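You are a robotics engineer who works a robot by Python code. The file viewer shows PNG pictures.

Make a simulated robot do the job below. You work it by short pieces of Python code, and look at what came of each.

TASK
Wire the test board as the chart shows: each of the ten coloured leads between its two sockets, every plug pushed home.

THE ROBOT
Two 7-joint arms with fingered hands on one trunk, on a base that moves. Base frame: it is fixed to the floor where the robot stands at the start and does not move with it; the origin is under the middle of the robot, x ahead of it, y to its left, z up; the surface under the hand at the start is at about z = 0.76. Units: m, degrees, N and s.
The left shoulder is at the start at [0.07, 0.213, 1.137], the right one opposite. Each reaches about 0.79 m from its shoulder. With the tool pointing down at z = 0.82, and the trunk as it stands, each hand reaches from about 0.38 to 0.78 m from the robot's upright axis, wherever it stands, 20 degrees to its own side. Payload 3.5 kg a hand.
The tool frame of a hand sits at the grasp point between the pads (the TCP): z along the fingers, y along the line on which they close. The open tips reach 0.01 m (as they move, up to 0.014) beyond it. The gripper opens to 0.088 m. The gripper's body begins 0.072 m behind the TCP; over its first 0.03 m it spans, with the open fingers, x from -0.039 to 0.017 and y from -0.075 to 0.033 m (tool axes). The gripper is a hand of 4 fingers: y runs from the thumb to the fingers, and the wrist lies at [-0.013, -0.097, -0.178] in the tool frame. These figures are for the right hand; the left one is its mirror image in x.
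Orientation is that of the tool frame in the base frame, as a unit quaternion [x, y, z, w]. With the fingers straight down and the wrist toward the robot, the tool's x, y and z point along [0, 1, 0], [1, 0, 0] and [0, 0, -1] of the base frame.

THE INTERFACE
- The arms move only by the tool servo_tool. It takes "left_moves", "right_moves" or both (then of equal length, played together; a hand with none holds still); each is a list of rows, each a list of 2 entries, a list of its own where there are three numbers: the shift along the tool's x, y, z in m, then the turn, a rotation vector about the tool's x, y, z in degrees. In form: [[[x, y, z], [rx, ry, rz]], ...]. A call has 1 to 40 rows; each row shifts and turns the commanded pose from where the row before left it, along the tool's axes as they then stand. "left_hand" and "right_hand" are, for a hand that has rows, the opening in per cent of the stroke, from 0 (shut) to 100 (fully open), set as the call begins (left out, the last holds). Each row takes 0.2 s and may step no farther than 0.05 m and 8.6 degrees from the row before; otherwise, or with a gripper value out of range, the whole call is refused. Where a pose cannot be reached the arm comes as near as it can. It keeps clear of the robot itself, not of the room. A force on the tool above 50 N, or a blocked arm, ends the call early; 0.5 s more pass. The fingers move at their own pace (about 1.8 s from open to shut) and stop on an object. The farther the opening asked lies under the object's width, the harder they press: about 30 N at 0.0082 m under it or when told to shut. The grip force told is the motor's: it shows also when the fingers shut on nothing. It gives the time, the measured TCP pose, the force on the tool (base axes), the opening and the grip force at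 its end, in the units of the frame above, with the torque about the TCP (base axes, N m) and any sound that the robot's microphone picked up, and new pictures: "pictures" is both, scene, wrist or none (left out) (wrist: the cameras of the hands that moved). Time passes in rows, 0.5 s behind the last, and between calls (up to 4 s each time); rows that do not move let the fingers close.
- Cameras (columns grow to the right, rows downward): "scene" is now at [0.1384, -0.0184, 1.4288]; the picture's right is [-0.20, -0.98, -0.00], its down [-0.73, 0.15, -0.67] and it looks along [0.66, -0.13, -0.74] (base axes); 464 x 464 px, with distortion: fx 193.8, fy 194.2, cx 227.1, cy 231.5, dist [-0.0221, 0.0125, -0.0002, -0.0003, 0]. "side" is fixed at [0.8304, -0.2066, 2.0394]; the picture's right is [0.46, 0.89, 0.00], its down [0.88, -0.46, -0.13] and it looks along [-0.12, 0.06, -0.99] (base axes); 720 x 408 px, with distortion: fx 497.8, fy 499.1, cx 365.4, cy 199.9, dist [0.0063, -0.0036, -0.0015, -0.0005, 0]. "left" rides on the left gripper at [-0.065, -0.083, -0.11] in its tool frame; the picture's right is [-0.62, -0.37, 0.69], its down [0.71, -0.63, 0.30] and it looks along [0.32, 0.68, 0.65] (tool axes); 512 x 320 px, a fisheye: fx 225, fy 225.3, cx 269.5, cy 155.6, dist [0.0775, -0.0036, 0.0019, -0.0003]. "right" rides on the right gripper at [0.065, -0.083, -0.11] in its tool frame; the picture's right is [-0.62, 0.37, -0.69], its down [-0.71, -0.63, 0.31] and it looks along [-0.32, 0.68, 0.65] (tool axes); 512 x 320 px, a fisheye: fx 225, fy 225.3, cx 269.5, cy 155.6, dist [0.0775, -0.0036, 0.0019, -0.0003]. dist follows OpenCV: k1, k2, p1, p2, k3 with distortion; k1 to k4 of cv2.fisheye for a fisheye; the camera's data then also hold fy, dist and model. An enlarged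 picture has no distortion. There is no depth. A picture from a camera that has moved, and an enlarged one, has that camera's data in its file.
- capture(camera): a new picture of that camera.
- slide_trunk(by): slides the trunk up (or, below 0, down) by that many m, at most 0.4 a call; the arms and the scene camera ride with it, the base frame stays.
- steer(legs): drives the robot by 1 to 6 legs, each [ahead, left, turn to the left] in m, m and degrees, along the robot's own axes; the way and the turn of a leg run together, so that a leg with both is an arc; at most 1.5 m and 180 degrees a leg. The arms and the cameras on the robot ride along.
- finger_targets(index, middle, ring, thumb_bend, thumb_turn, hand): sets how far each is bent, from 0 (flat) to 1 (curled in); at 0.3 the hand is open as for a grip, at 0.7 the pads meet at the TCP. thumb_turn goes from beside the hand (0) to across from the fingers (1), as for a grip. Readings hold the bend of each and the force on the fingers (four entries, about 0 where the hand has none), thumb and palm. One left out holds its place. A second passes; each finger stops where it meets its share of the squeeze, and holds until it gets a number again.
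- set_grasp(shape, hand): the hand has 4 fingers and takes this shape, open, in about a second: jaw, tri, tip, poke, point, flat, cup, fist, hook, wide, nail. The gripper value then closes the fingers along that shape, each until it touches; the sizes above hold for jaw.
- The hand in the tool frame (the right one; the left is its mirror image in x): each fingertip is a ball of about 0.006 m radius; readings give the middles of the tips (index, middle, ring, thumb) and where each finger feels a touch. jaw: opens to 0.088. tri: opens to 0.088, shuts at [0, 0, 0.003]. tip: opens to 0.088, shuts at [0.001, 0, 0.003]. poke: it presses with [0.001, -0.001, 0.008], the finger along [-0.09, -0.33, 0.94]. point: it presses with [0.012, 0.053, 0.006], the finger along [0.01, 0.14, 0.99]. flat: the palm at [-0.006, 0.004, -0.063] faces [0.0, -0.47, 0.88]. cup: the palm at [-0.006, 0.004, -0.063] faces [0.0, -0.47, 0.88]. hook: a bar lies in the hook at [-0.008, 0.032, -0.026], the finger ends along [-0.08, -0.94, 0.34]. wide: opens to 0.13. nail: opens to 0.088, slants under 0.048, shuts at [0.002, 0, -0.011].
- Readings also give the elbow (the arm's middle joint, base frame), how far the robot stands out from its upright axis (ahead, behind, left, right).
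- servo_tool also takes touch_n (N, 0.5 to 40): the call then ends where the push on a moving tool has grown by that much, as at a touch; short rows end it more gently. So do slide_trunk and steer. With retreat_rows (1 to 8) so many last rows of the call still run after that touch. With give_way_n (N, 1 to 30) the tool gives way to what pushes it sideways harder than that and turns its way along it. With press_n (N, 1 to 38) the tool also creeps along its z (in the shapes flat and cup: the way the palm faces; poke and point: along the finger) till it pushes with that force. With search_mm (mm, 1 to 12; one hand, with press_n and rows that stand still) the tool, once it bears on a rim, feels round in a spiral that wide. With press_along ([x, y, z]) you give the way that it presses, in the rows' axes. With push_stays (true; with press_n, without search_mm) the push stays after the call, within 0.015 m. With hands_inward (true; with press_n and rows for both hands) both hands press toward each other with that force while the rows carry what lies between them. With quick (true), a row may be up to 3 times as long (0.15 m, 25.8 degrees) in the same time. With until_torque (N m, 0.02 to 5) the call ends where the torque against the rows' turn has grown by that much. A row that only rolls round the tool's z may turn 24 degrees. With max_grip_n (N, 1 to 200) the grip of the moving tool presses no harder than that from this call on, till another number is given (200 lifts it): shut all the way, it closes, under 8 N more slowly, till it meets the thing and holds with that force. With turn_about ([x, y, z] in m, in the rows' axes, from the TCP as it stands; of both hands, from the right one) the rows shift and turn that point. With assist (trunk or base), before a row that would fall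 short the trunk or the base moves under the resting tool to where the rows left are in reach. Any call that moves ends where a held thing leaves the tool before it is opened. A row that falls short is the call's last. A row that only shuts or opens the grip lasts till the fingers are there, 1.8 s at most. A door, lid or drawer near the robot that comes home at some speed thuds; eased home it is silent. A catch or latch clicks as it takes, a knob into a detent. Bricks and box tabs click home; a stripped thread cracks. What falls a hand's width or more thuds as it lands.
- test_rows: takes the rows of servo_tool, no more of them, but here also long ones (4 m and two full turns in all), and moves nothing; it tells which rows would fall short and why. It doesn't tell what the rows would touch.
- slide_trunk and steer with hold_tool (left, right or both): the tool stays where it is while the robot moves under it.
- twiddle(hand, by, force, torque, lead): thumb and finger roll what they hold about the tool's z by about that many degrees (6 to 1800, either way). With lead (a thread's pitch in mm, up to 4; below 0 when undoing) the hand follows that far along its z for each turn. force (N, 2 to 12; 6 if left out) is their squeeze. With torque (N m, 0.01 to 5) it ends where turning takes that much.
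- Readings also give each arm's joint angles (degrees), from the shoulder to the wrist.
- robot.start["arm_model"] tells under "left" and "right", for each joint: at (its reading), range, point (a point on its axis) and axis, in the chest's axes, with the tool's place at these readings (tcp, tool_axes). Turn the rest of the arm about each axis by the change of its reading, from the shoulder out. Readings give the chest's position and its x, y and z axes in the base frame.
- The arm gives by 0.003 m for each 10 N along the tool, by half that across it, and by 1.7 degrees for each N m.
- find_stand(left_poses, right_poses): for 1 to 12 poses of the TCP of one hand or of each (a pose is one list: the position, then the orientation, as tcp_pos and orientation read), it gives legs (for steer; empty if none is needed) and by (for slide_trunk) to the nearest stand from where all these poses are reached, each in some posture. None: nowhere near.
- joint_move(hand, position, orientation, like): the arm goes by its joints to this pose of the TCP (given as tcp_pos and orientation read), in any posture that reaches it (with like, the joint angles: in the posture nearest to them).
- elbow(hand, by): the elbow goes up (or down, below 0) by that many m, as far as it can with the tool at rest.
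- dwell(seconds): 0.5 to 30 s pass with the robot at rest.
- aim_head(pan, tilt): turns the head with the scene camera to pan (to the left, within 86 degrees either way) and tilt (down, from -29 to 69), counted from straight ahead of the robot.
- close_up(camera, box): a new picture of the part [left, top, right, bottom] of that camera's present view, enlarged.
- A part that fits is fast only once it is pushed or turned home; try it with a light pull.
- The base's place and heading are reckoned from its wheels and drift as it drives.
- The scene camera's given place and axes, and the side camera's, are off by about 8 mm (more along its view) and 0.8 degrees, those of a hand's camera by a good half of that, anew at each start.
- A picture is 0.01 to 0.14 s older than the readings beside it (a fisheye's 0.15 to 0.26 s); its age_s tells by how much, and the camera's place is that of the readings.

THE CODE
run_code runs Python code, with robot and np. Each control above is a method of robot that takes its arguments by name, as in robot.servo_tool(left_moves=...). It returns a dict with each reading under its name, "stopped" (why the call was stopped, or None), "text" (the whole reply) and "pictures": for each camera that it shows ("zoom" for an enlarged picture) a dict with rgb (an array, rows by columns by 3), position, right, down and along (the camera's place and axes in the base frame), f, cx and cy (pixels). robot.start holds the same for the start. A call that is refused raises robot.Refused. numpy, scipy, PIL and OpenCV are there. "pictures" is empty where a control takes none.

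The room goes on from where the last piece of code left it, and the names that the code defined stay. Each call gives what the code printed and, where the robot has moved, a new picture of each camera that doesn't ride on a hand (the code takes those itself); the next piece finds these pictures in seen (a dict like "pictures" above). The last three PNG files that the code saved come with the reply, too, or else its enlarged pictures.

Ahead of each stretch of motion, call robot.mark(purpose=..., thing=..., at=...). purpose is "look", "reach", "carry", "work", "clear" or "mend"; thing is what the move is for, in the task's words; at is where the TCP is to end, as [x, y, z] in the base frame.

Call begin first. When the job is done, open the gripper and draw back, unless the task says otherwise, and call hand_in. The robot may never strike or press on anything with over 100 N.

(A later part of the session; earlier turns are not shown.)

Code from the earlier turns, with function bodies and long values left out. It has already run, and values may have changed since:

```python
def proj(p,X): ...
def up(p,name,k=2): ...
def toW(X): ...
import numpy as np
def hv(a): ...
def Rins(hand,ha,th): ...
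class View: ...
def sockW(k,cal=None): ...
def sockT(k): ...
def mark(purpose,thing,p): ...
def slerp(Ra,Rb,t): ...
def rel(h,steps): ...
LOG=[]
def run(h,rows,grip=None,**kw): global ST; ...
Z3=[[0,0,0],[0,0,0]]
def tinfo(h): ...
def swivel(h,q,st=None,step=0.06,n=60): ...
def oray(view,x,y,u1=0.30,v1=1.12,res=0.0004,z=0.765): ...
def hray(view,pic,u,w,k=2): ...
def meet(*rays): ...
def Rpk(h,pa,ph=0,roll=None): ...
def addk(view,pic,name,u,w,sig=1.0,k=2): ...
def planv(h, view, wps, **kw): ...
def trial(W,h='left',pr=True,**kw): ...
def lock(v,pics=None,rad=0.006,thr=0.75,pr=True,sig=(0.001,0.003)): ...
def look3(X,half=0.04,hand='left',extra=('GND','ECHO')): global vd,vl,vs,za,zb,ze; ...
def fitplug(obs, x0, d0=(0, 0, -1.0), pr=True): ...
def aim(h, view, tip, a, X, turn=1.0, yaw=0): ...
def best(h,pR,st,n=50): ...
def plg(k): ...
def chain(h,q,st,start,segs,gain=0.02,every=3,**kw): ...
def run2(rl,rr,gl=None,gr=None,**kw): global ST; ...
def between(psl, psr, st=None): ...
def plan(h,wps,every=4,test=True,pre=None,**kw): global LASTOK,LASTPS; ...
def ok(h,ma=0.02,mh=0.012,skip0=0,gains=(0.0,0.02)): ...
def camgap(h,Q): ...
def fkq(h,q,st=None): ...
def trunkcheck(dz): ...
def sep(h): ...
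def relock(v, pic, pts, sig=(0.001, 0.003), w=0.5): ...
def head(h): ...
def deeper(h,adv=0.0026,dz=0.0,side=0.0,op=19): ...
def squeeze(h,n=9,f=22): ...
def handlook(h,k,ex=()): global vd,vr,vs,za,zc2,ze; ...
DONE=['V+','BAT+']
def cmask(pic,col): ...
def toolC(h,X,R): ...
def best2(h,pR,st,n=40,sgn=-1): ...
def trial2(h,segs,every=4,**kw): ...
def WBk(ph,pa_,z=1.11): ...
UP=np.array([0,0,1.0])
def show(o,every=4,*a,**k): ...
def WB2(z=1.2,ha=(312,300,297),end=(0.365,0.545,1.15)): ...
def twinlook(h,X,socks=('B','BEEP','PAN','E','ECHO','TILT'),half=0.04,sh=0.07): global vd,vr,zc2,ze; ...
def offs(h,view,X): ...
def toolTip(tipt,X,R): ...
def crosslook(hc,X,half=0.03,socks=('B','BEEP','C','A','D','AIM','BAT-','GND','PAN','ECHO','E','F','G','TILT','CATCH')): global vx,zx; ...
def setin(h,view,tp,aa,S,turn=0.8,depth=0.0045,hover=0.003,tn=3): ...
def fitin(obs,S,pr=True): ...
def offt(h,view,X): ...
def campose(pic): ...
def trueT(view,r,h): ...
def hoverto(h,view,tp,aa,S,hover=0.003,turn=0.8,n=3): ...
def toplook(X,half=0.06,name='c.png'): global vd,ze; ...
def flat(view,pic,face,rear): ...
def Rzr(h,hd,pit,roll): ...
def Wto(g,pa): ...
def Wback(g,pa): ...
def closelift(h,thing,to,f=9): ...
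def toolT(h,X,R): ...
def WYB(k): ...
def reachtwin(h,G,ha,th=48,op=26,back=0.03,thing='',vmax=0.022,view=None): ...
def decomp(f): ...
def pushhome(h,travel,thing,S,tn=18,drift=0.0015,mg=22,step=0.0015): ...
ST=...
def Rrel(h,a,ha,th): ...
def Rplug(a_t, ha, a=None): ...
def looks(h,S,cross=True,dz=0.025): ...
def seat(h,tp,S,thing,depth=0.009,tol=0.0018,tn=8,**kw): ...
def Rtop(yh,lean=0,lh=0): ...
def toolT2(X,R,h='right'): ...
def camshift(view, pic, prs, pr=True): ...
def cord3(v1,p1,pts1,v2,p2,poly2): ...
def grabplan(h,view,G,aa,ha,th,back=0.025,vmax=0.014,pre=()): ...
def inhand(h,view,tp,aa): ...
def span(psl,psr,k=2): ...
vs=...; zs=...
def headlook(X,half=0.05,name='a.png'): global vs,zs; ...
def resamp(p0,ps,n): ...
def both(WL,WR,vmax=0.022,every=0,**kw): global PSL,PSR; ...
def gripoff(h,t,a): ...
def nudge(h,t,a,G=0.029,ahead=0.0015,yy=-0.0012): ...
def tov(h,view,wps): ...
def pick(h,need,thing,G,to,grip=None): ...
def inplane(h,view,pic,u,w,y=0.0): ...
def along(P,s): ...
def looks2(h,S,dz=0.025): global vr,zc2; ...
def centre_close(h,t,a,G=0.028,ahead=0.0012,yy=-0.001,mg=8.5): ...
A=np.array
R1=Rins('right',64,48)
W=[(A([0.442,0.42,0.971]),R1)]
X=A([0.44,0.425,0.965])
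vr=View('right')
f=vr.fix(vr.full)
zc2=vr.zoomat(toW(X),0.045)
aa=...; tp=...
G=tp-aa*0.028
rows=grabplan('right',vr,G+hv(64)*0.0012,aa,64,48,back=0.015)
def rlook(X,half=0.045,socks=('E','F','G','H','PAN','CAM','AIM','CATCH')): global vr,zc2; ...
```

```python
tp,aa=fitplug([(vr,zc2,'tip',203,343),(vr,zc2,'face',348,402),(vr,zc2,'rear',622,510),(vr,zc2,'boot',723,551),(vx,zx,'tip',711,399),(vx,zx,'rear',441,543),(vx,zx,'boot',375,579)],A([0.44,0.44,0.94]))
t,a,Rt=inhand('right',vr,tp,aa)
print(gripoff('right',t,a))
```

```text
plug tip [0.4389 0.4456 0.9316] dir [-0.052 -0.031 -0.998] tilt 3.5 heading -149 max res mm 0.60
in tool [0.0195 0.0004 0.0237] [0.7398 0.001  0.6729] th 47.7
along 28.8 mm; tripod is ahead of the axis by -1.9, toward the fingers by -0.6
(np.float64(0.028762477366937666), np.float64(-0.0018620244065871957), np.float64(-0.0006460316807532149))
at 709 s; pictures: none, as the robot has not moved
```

```python
rlook(G,0.04); crosslook('left',G,0.035)
```

```text
right locked on ['F', 'G', 'PAN', 'E', 'H', 'AIM', 'CATCH', 'CAM'] err mm 0.12 d [0.8 1.3 1.3] [ 0.18  0.01 -0.1 ]
left locked on ['AIM', 'F', 'G', 'H'] err mm 0.06 d [-0.4 -1.2 -0.4] [-0.12  0.04  0.01]
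at 709 s; pictures: b.png, a.png
```

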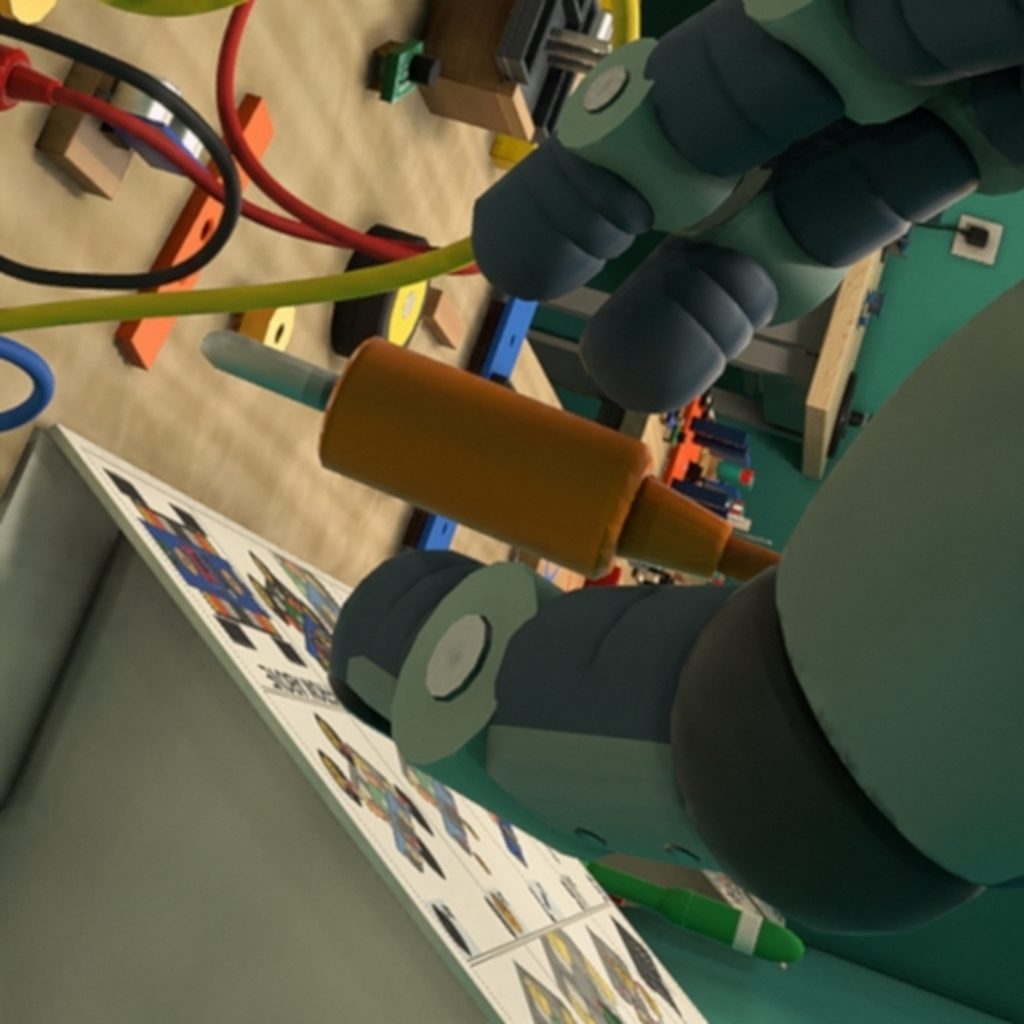

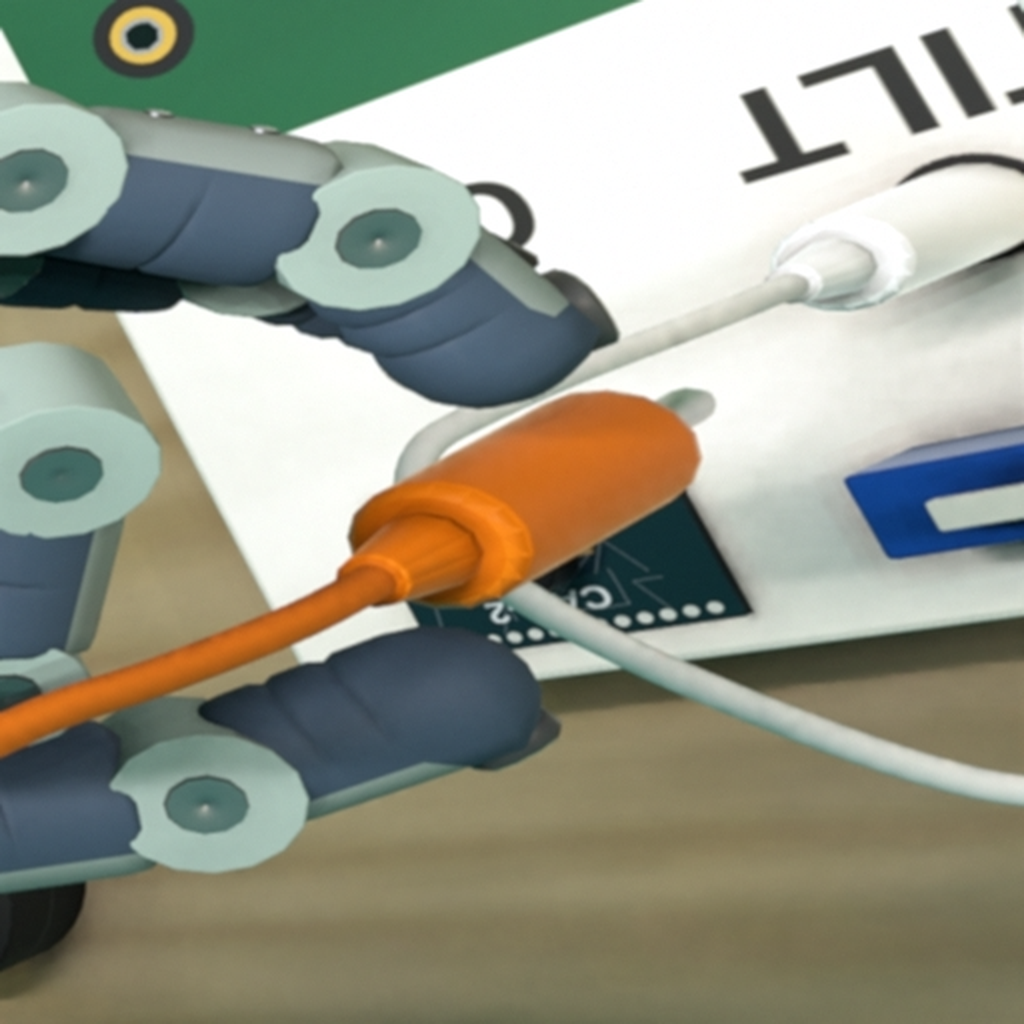

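```python
centre_close('right',t,a)
rlook(G,0.04); crosslook('left',G,0.035)
```

```text
along 28.8 mm; tripod is ahead of the axis by -1.9, toward the fingers by -0.6
along 28.8 mm; tripod is ahead of the axis by -1.9, toward the fingers by -0.6
right stop: None T [0.4395 0.4436 0.9598] F [ 0.3139 -0.5211  0.6   ] w 0.0249 grip 0.1 q [ 108   20   16   66  -62  -60 -127] el [0.26 0.23 1.23] zc 1.1734
    {"right joints allow a turn about the tool's z of": [360.0, -60.0]}
right stop: None T [0.4395 0.4434 0.96  ] F [ 0.5753 -0.0949  0.8   ] w 0.0032 grip 5.8 q [ 108   20   16   66  -62  -60 -127] el [0.26 0.23 1.23] zc 1.1734
    {'left_mean force': [0.01, 0.01, -0.1], 'right_mean force': [0.18, -0.17, 0.04], 'right_touch': [[0.0043, 0.0021, 0.0066], [-0.0074, 0.0062, 0.0042], None, [-0.0008, -0.0042, 0.0029]], "right joints allow a turn about the tool's z of": [360.0, -60.0]}
  pinch [0.4409 0.4458 0.9572] ff [1.8, 4.1, 0.1, 0.0, 4.7, 0.0] tips [0.0073, 0.0016, 0.0018] [0.0015, -0.0079, 0.0023] touch [[0.0043, 0.0021, 0.0066], [-0.0074, 0.0062, 0.0042], None, [-0.0008, -0.0042, 0.0029]] depth [0.0077, -0.0024, None, 0.0016]
right locked on ['F', 'G', 'PAN', 'E', 'H', 'AIM', 'CATCH', 'CAM'] err mm 0.12 d [0.5 0.9 1.4] [ 0.14  0.05 -0.14]
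left locked on ['AIM', 'F', 'G', 'H'] err mm 0.06 d [-0.3 -1.1 -0.4] [-0.12  0.03  0.02]
at 713 s; pictures: scene, side, b.png, a.png
```

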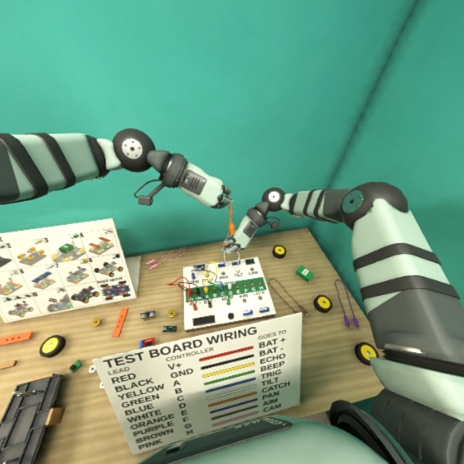

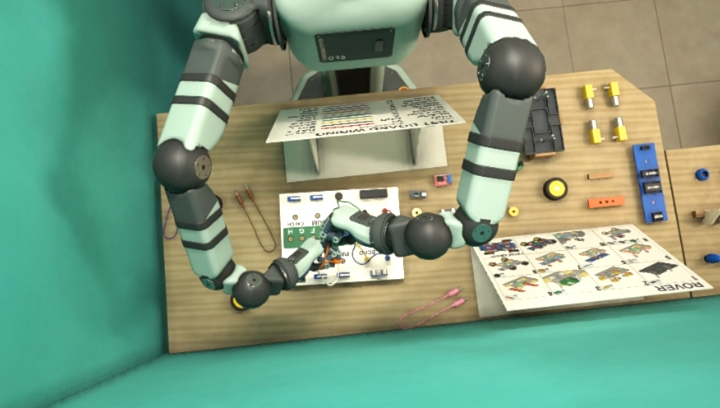

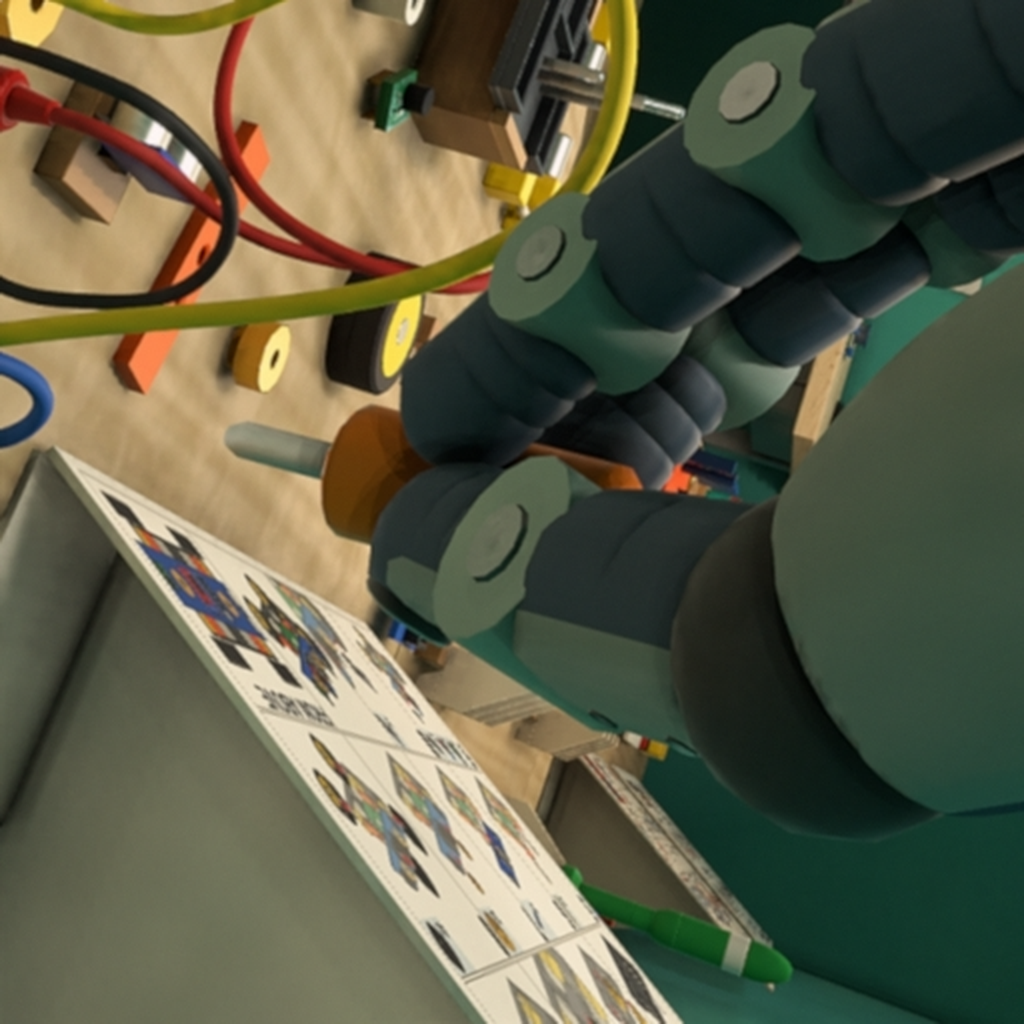

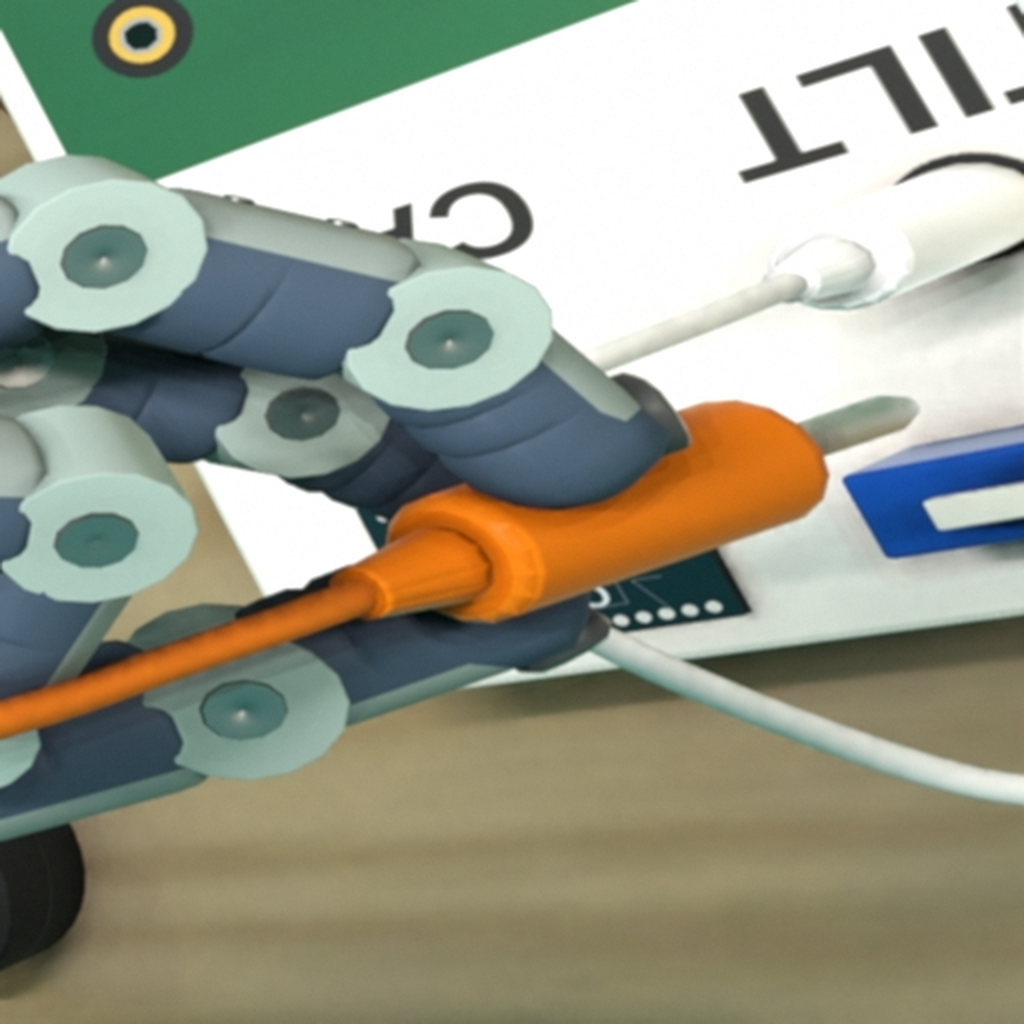

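```python
tp2,aa2=fitplug([(vr,zc2,'tip',226,436),(vr,zc2,'face',352,470),(vx,zx,'tip',917,407),(vx,zx,'rear',468,555),(vx,zx,'boot',362,592)],A([0.44,0.45,0.94]))
t2,a2,Rt=inhand('right',vr,tp2,aa2); gripoff('right',t2,a2)
print('old plug rel. to the present hand'); t3,a3,_=inhand('right',vr,tp,aa); gripoff('right',t3,a3)
for i,r in enumerate(LOG):
    r_=[x for x in r if isinstance(x,dict)][-1]
    if i>150 and 'right_touch' in r_ and r_['right_finger_force']>7.5: print(i,r_['time_s'],r_['right_finger forces'],r_['right_touch'])
```

```text
plug tip [0.444  0.4575 0.9319] dir [ 0.028  0.264 -0.964] tilt 15.4 heading 84 max res mm 0.29
in tool [0.0124 0.0017 0.0297] [0.5055 0.0614 0.8606] th 30.6
along 29.6 mm; tripod is ahead of the axis by -2.3, toward the fingers by -0.2
old plug rel. to the present hand
in tool [0.0218 0.0011 0.0207] [0.7412 0.0032 0.6713] th 47.8
along 28.4 mm; tripod is ahead of the axis by 1.8, toward the fingers by -1.4
151 508.1 [3.6, 4.5, 0.1, 0.0, 7.6, 0.0] [[0.0053, 0.0058, 0.0048], [-0.0056, 0.0068, 0.0013], None, [0.0002, -0.0041, 0.0029]]
152 510.1 [3.3, 4.3, 0.1, 0.1, 7.6, 0.1] [[0.0051, 0.0058, 0.005], [-0.0056, 0.0067, 0.002], None, [-0.0011, -0.0039, 0.0028]]
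153 511.0 [4.6, 4.6, 0.0, 0.1, 8.2, 0.1] [[0.0043, 0.006, 0.006], [-0.0063, 0.0067, 0.0025], None, [-0.0009, -0.0041, 0.0027]]
154 513.5 [8.5, 8.2, 0.1, 0.0, 14.4, 0.0] [[0.0047, 0.0064, 0.0046], [-0.0065, 0.0074, 0.002], None, [-0.0021, -0.0031, 0.0013]]
163 547.2 [3.1, 4.4, 0.1, 0.0, 7.8, 0.1] [[0.0046, 0.0017, 0.0051], [-0.0073, 0.0042, 0.002], None, [-0.0003, -0.0081, 0.0034]]
164 550.3 [3.5, 4.2, 0.0, 0.0, 7.8, 0.0] [[0.005, 0.0026, 0.0043], [-0.007, 0.0042, 0.002], None, [-0.0008, -0.0078, 0.0031]]
165 551.2 [3.5, 4.2, 0.1, 0.0, 7.8, 0.0] [[0.0048, 0.0017, 0.0045], [-0.007, 0.0047, 0.0011], None, [-0.0005, -0.008, 0.0028]]
166 553.7 [3.4, 4.3, 0.0, 0.0, 7.8, 0.0] [[0.0051, 0.0015, 0.005], [-0.0068, 0.0047, 0.0016], None, [-0.0008, -0.0079, 0.0029]]
167 555.6 [3.2, 4.6, 0.1, 0.0, 8.1, 0.0] [[0.0047, 0.0014, 0.005], [-0.0066, 0.0039, 0.0006], None, [-0.002, -0.0079, 0.004]]
168 557.0 [3.2, 4.7, 0.0, 0.0, 8.2, 0.0] [[0.0053, 0.0019, 0.0045], [-0.0072, 0.0036, 0.0012], None, [-0.002, -0.008, 0.0031]]
169 559.7 [3.6, 4.3, 0.0, 0.1, 7.8, 0.0] [[0.0045, 0.0016, 0.0052], [-0.0071, 0.0043, 0.0015], None, [-0.0004, -0.0077, 0.0029]]
170 564.1 [3.3, 4.4, 0.0, 0.0, 7.7, 0.1] [[0.0049, 0.0033, 0.0048], [-0.0066, 0.0039, 0.0023], None, [-0.0013, -0.0064, 0.0024]]
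171 566.5 [2.9, 4.9, 0.0, 0.0, 8.0, 0.0] [[0.0051, 0.002, 0.0052], [-0.0075, 0.0044, 0.0018], None, [-0.002, -0.0072, 0.0025]]
172 568.6 [3.3, 4.7, 0.1, 0.0, 8.1, 0.0] [[0.0045, 0.0031, 0.0048], [-0.0064, 0.004, 0.0019], None, [-0.0011, -0.0073, 0.003]]
173 570.7 [3.5, 4.7, 0.0, 0.0, 8.0, 0.0] [[0.0052, 0.0029, 0.0051], [-0.0068, 0.0049, 0.0023], None, [-0.0009, -0.0069, 0.0026]]
174 576.0 [3.1, 5.0, 0.0, 0.0, 7.7, 0.0] [[0.004, 0.0027, 0.0054], [-0.0071, 0.0041, 0.002], None, [-0.0003, -0.0075, 0.0036]]
175 578.6 [3.4, 5.6, 0.1, 0.0, 8.5, 0.1] [[0.0044, 0.0018, 0.0056], [-0.0073, 0.0044, 0.0022], None, [-0.0009, -0.0075, 0.0036]]
176 580.7 [5.6, 9.1, 0.0, 0.0, 14.2, 0.0] [[0.0046, 0.002, 0.0052], [-0.0077, 0.0052, 0.002], None, [-0.0029, -0.0071, 0.0034]]
198 642.0 [2.4, 5.7, 0.1, 0.1, 7.6, 0.0] [[0.0053, 0.0045, 0.0057], [-0.0063, 0.0053, 0.0028], None, [0.0001, -0.0064, 0.0016]]
199 644.4 [2.6, 7.0, 0.2, 0.0, 9.0, 0.1] [[0.0054, 0.0033, 0.0048], [-0.0066, 0.0043, 0.003], None, [0.0, -0.0065, 0.0017]]
200 646.4 [6.1, 11.6, 0.0, 0.0, 14.4, 0.0] [[0.0051, 0.0041, 0.0033], [-0.0065, 0.0035, 0.0014], None, [-0.0007, -0.0063, 0.0016]]
204 654.4 [3.0, 5.8, 0.0, 0.1, 8.6, 0.1] [[0.0056, 0.0037, 0.0055], [-0.0059, 0.0054, 0.0034], None, [-0.0002, -0.0069, 0.0029]]
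205 657.6 [3.5, 6.9, 0.0, 0.0, 9.4, 0.0] [[0.0053, 0.0037, 0.005], [-0.0062, 0.0049, 0.0034], None, [0.0006, -0.0063, 0.0029]]
206 660.5 [2.4, 6.7, 0.0, 0.0, 8.7, 0.0] [[0.0048, 0.0049, 0.0063], [-0.0058, 0.005, 0.0031], None, [0.0004, -0.0062, 0.0029]]
207 661.6 [2.1, 6.3, 0.1, 0.1, 8.2, 0.0] [[0.0055, 0.0028, 0.0051], [-0.0066, 0.0051, 0.0027], None, [-0.0012, -0.0053, 0.0027]]
208 664.5 [2.6, 8.1, 0.0, 0.0, 9.2, 0.0] [[0.0043, 0.0021, 0.0043], [-0.0073, 0.0043, 0.002], None, [-0.0028, -0.0056, 0.0031]]
209 666.8 [8.6, 12.9, 0.1, 0.0, 16.3, 0.0] [[0.0048, 0.0035, 0.0077], [-0.0055, 0.005, 0.004], None, [-0.0028, -0.0052, 0.0036]]
at 713 s; pictures: none, as the robot has not moved
```

```python
mark('mend','orange plug, grip anew',G)
run('right',[Z3]*2+nudge('right',t3,a3,0.028,0.003,0.0)+[Z3]*3,26)
print(ST['stopped'])
```

```text
along 28.4 mm; tripod is ahead of the axis by 1.8, toward the fingers by -1.4
right stop: None T [0.4386 0.4452 0.9614] F [ 0.3157  0.0175 -0.2   ] w 0.0229 grip 0.1 q [ 108   19   15   66  -62  -60 -127] el [0.26 0.23 1.23] zc 1.1734
    {'left_mean force': [0.01, 0.14, 0.05], 'right_mean force': [0.33, 0.09, 0.03], "right joints allow a turn about the tool's z of": [360.0, -60.0]}
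None
at 715 s; pictures: scene, side
```

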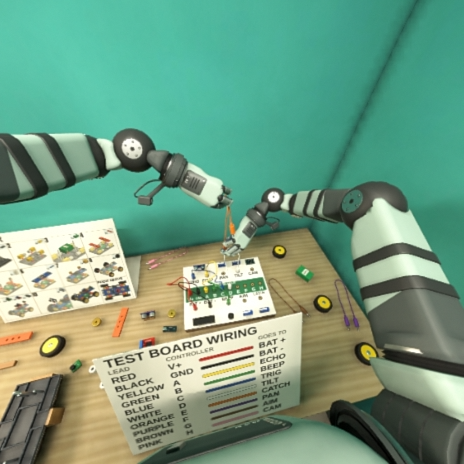

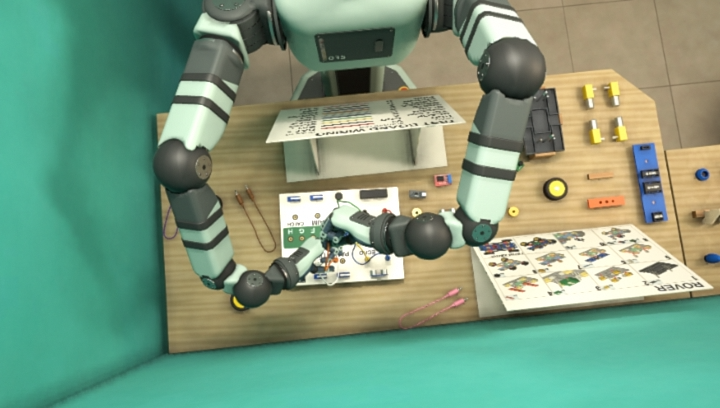

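```python
rlook(G,0.04); crosslook('left',G,0.035)
```

```text
right locked on ['E', 'F', 'G', 'PAN', 'AIM'] err mm 0.05 d [1.1 1.3 0.8] [ 0.13 -0.01 -0.08]
left locked on ['AIM', 'F', 'G', 'H'] err mm 0.06 d [-0.3 -1.1 -0.4] [-0.12  0.03  0.01]
at 715 s; pictures: b.png, a.png
```

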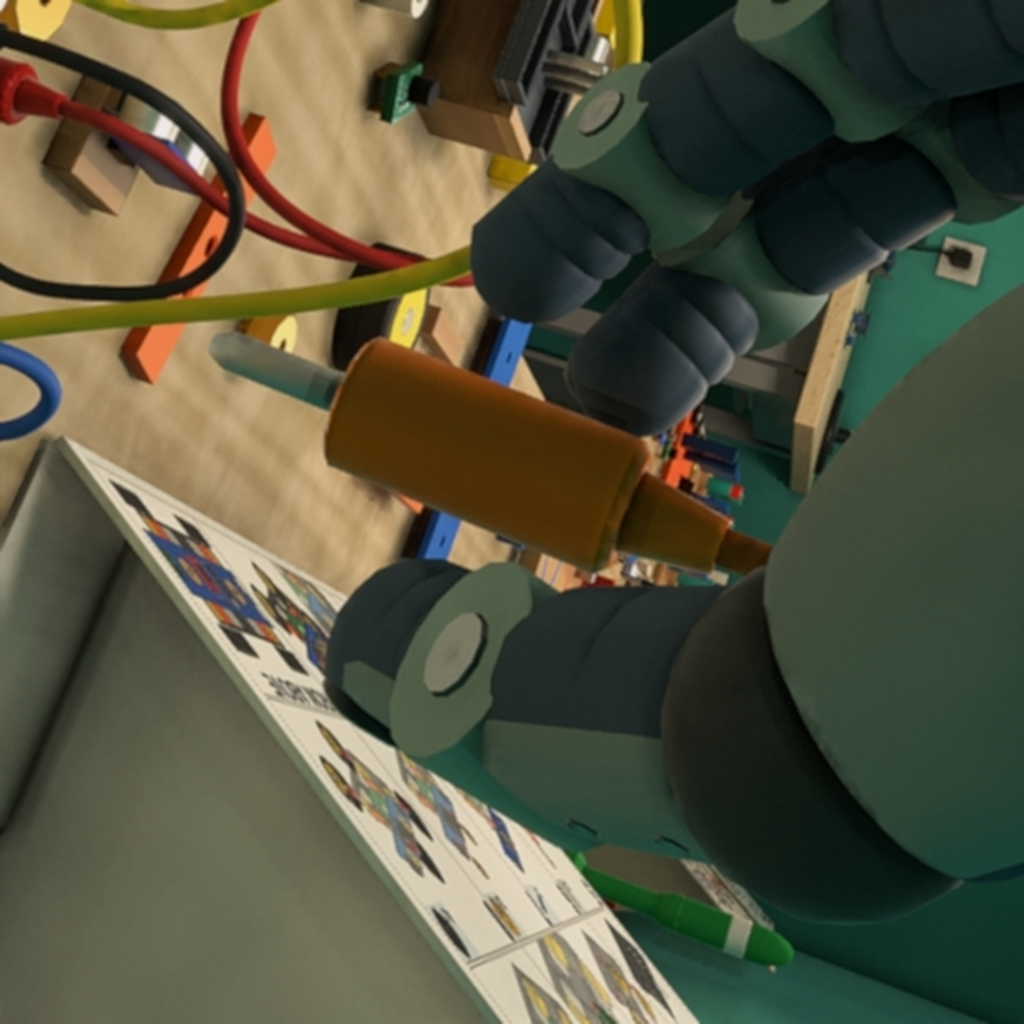

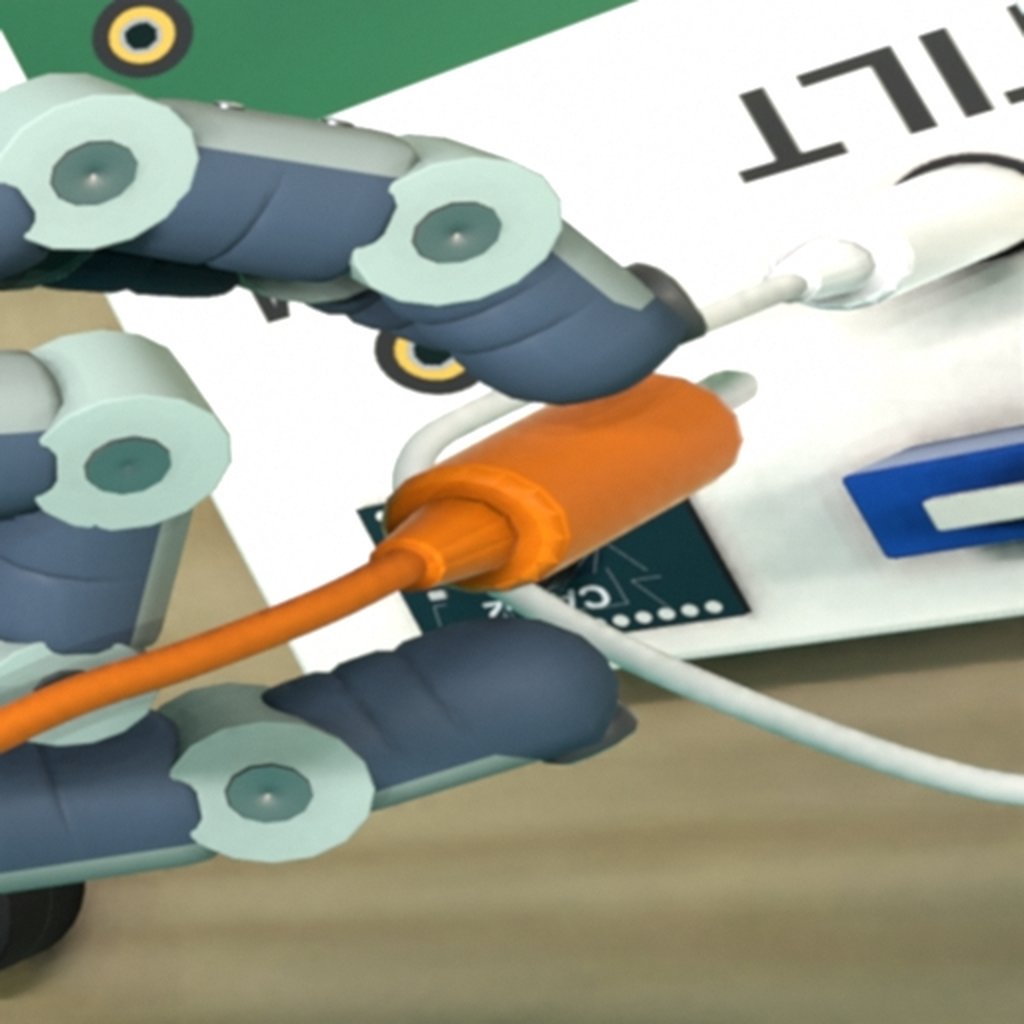

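```python
tp,aa=fitplug([(vr,zc2,'tip',211,345),(vr,zc2,'face',354,402),(vr,zc2,'rear',621,507),(vr,zc2,'boot',721,547),(vx,zx,'tip',753,381),(vx,zx,'rear',477,526),(vx,zx,'boot',410,564)],A([0.44,0.44,0.94]))
t,a,Rt=inhand('right',vr,tp,aa)
print(gripoff('right',t,a))
```

```text
plug tip [0.4386 0.4484 0.9307] dir [-0.052 -0.023 -0.998] tilt 3.2 heading -156 max res mm 0.57
in tool [0.0211 0.0013 0.0222] [0.7365 0.0078 0.6764] th 47.4
along 28.9 mm; tripod is ahead of the axis by 0.5, toward the fingers by -1.3
(np.float64(0.028865891040886025), np.float64(0.00048327427599329854), np.float64(-0.0013377977390737848))
at 715 s; pictures: none, as the robot has not moved
```

```python
run('right',nudge('right',t,a,0.028,0.003,0.0)+[Z3]*2)
rlook(G,0.04); crosslook('left',G,0.035)
```

```text
along 28.9 mm; tripod is ahead of the axis by 0.5, toward the fingers by -1.3
right stop: None T [0.4383 0.4482 0.9587] F [0.1685 0.3894 0.5   ] w 0.0229 grip 0.1 q [ 108   19   15   66  -62  -60 -127] el [0.26 0.23 1.23] zc 1.1734
    {'left_mean force': [0.07, -0.04, 0.24], 'right_mean force': [0.09, 0.23, 0.0], "right joints allow a turn about the tool's z of": [360.0, -60.0]}
right locked on ['E', 'F', 'G', 'PAN', 'AIM'] err mm 0.05 d [1.7 0.2 1.6] [ 0.15  0.02 -0.1 ]
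left locked on ['AIM', 'F', 'G', 'H', 'CAM'] err mm 0.07 d [-0.3 -1.  -0.4] [-0.13  0.04  0.03]
at 716 s; pictures: scene, side, b.png, a.png
```

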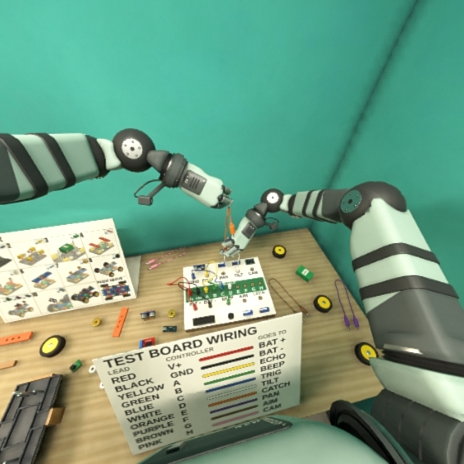

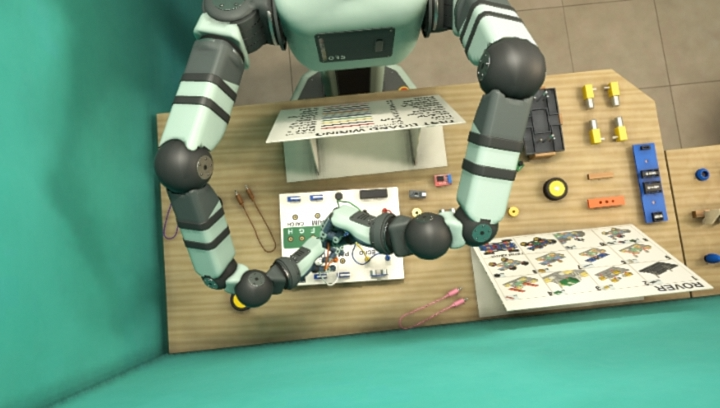

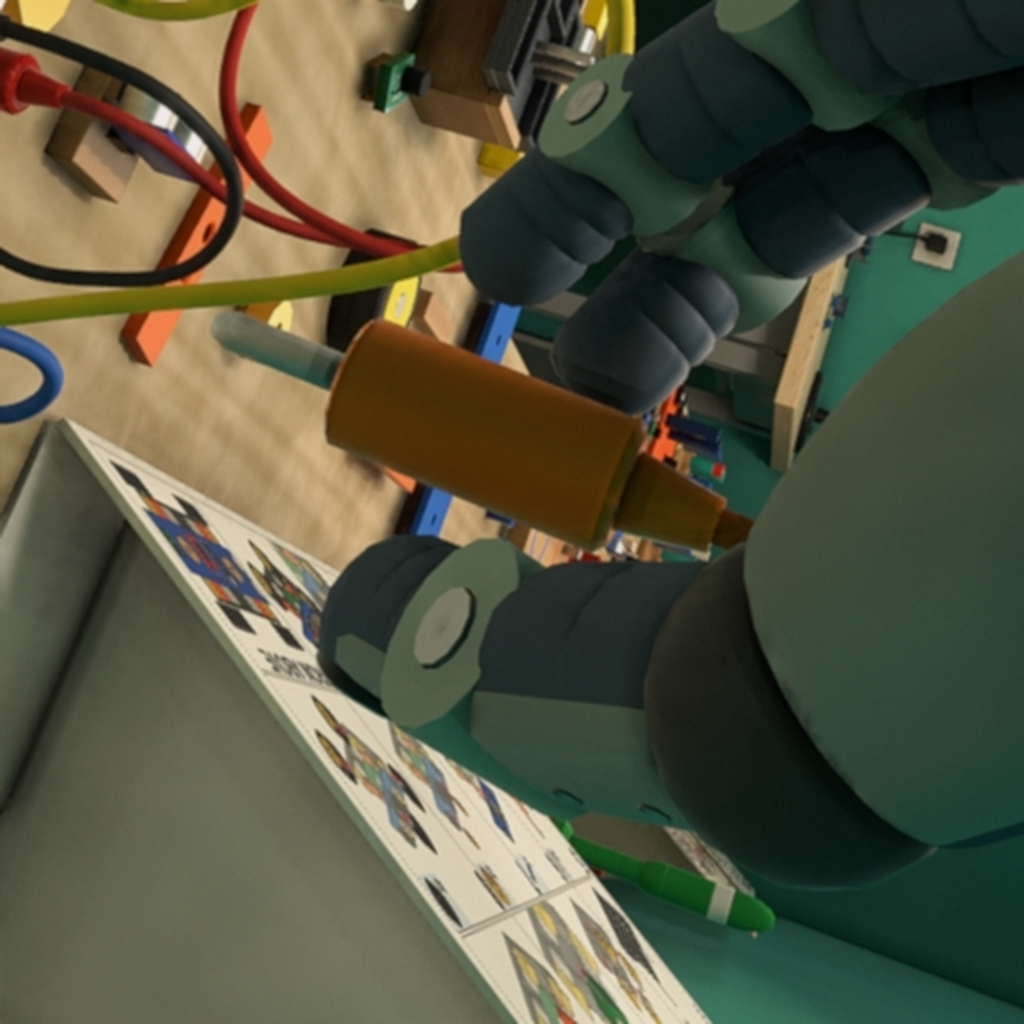

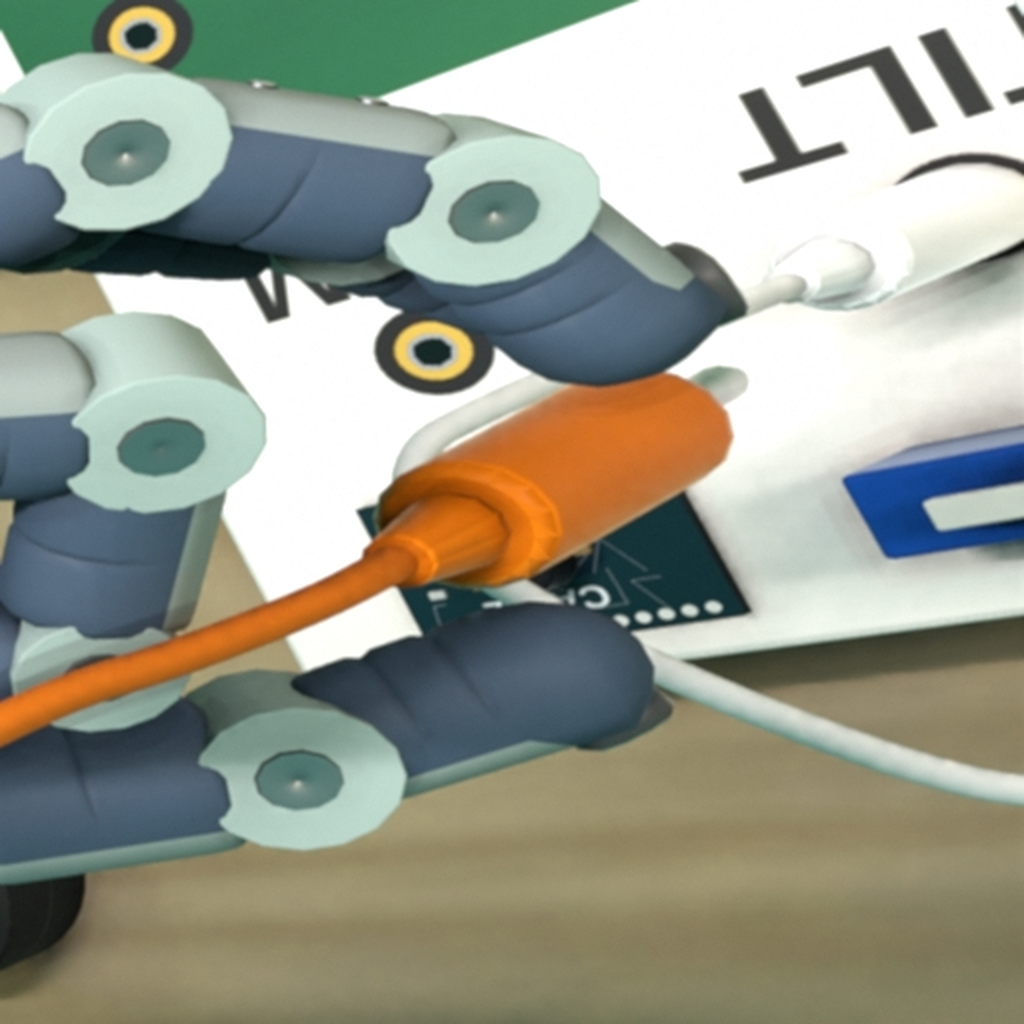

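```python
tp,aa=fitplug([(vr,zc2,'tip',213,324),(vr,zc2,'face',354,381),(vr,zc2,'rear',618,485),(vr,zc2,'boot',718,526),(vx,zx,'tip',745,377),(vx,zx,'rear',469,522),(vx,zx,'boot',402,559)],A([0.44,0.44,0.94]))
t,a,Rt=inhand('right',vr,tp,aa)
s_,f_,y_=gripoff('right',t,a)
if 0.0018<f_<0.0045:
    run('right',[Z3]*7,0,max_grip_n=8.5); tinfo('right')
    rlook(G,0.04); crosslook('left',G,0.035)
```

```text
plug tip [0.4379 0.4481 0.9308] dir [-0.054 -0.023 -0.998] tilt 3.3 heading -157 max res mm 0.59
in tool [ 0.0219 -0.      0.0196] [0.7371 0.0087 0.6758] th 47.5
along 27.7 mm; tripod is ahead of the axis by 2.9, toward the fingers by -0.1
right stop: None T [0.4383 0.4482 0.9588] F [-0.4281 -0.277   0.3   ] w 0.0034 grip 7.7 q [ 108   19   15   66  -62  -60 -127] el [0.26 0.23 1.23] zc 1.1734
    {'left_mean force': [0.06, -0.01, -0.25], 'right_mean force': [-0.1, 0.12, 0.0], 'right_touch': [[0.0065, 0.0045, 0.0044], [-0.0054, 0.0051, 0.0013], None, [0.0009, -0.005, 0.0034]], "right joints allow a turn about the tool's z of": [360.0, -60.0]}
  pinch [0.4398 0.4507 0.956 ] ff [4.5, 4.8, 0.1, 0.1, 9.1, 0.1] tips [0.008, 0.0096, 0.0034] [0.0005, -0.0089, 0.0032] touch [[0.0065, 0.0045, 0.0044], [-0.0054, 0.0051, 0.0013], None, [0.0009, -0.005, 0.0034]] depth [0.0076, -0.003, None, 0.0032]
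right locked on ['E', 'F', 'G', 'PAN', 'AIM'] err mm 0.05 d [1.9 0.5 1.2] [ 0.15  0.02 -0.11]
left locked on ['AIM', 'F', 'G', 'H'] err mm 0.06 d [-0.3 -1.1 -0.4] [-0.12  0.04  0.01]
at 718 s; pictures: scene, side, b.png, a.png
```

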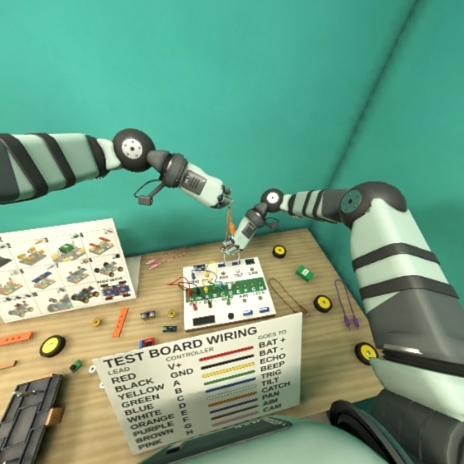

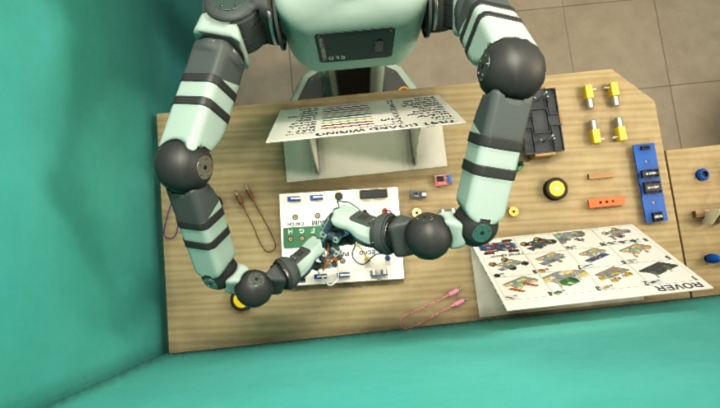

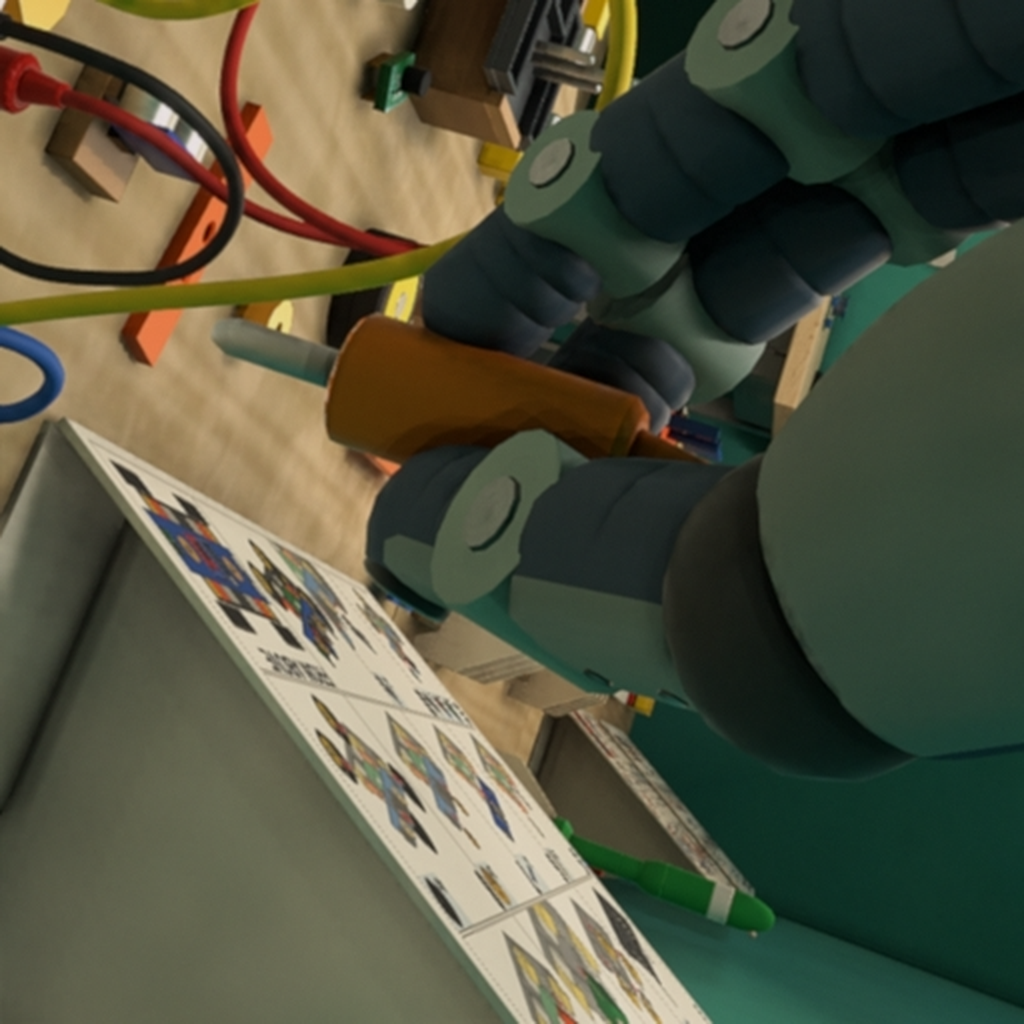

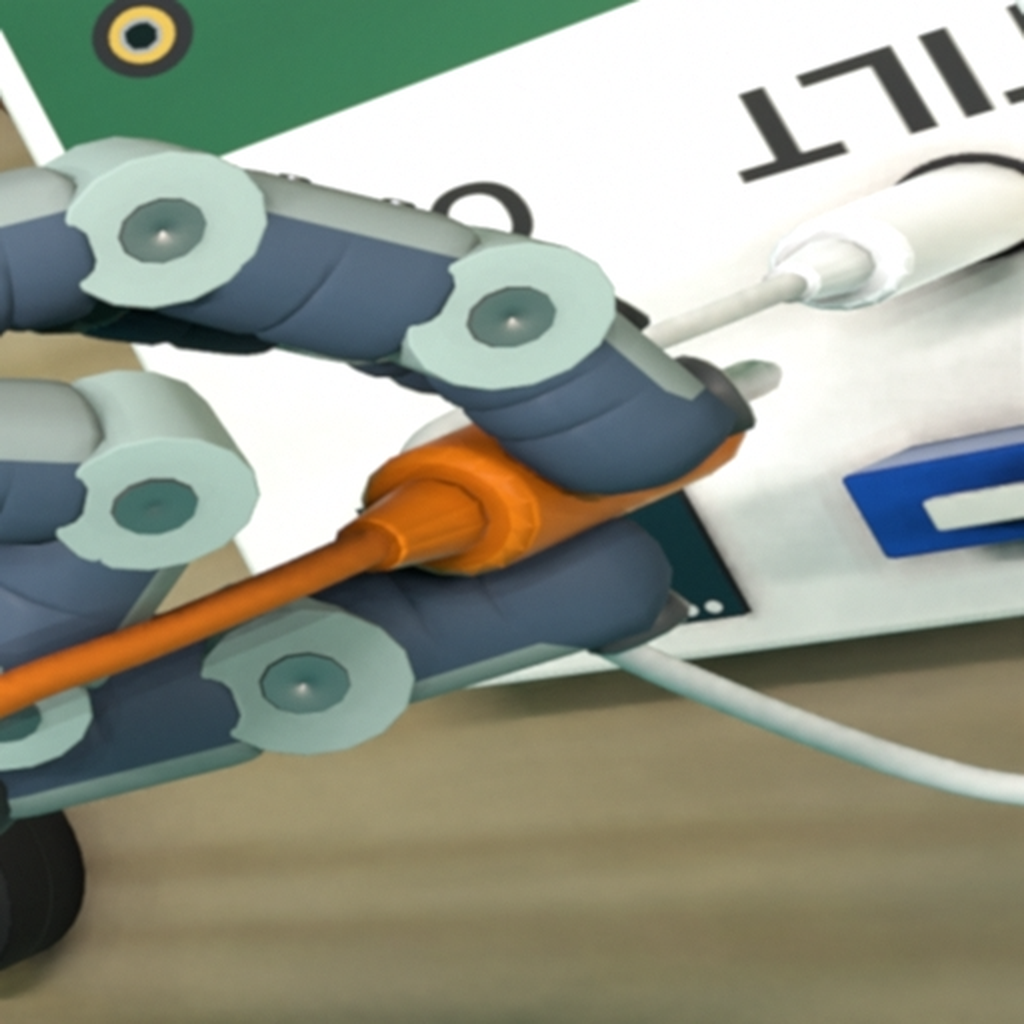

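```python
tp,aa=fitplug([(vr,zc2,'tip',214,331),(vr,zc2,'face',352,379),(vx,zx,'tip',778,371),(vx,zx,'rear',451,509),(vx,zx,'boot',371,542)],A([0.44,0.44,0.94]))
tR,aR,Rt=inhand('right',vr,tp,aa); gripoff('right',tR,aR)
S=sockT('E'); print(S)
Rp=Rplug(aR,66)
WR=tov('right',vr,[toolTip(tR,A([0.405,0.415,0.922]),slerp(Rt,Rp,0.5)),toolTip(tR,S+A([-0.001,-0.012,0.07]),Rp),toolTip(tR,S+A([0,-0.004,0.03]),Rp),toolTip(tR,S+UP*0.011,Rp)])
RL=Rins('left',304,48)
WL=[(A([0.375,0.44,1.13]),RL),(A([0.345,0.435,1.025]),RL)]
rl,rr,good,d=both(WL,WR,vmax=0.018)
print(good,d,len(rl))
```

```text
plug tip [0.4383 0.4499 0.9299] dir [-0.01   0.058 -0.998] tilt 3.4 heading 99 max res mm 0.26
in tool [0.0212 0.0004 0.0211] [0.6717 0.0045 0.7408] th 42.2
along 28.0 mm; tripod is ahead of the axis by 3.9, toward the fingers by -0.6
[0.3784 0.417  0.7975]
gain 0.0 arm 0.163 chart @11 hand 0.107 chart @11 maxerr 0.000 end q [ 134  -10    9  101  -61  -15 -123]
gain 0.02 arm 0.157 chart @11 hand 0.107 chart @11 maxerr 0.000 end q [ 128    9   32  105  -30  -24 -135]
12 rows: every row is in reach
gain 0.0 arm 0.101 chart @11 hand 0.022 plugs @11 maxerr 0.000 end q [ 100   14   -1   74  -61  -46 -146]
gain 0.02 arm 0.105 chart @11 hand 0.022 plugs @11 maxerr 0.000 end q [ 101   17    4   76  -54  -49 -151]
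12 rows: every row is in reach
arms apart 0.088 @11
hand distance [0.208 0.194 0.186 0.187 0.19  0.191]
True 0.08845524981662002 12
at 718 s; pictures: scene, side
```

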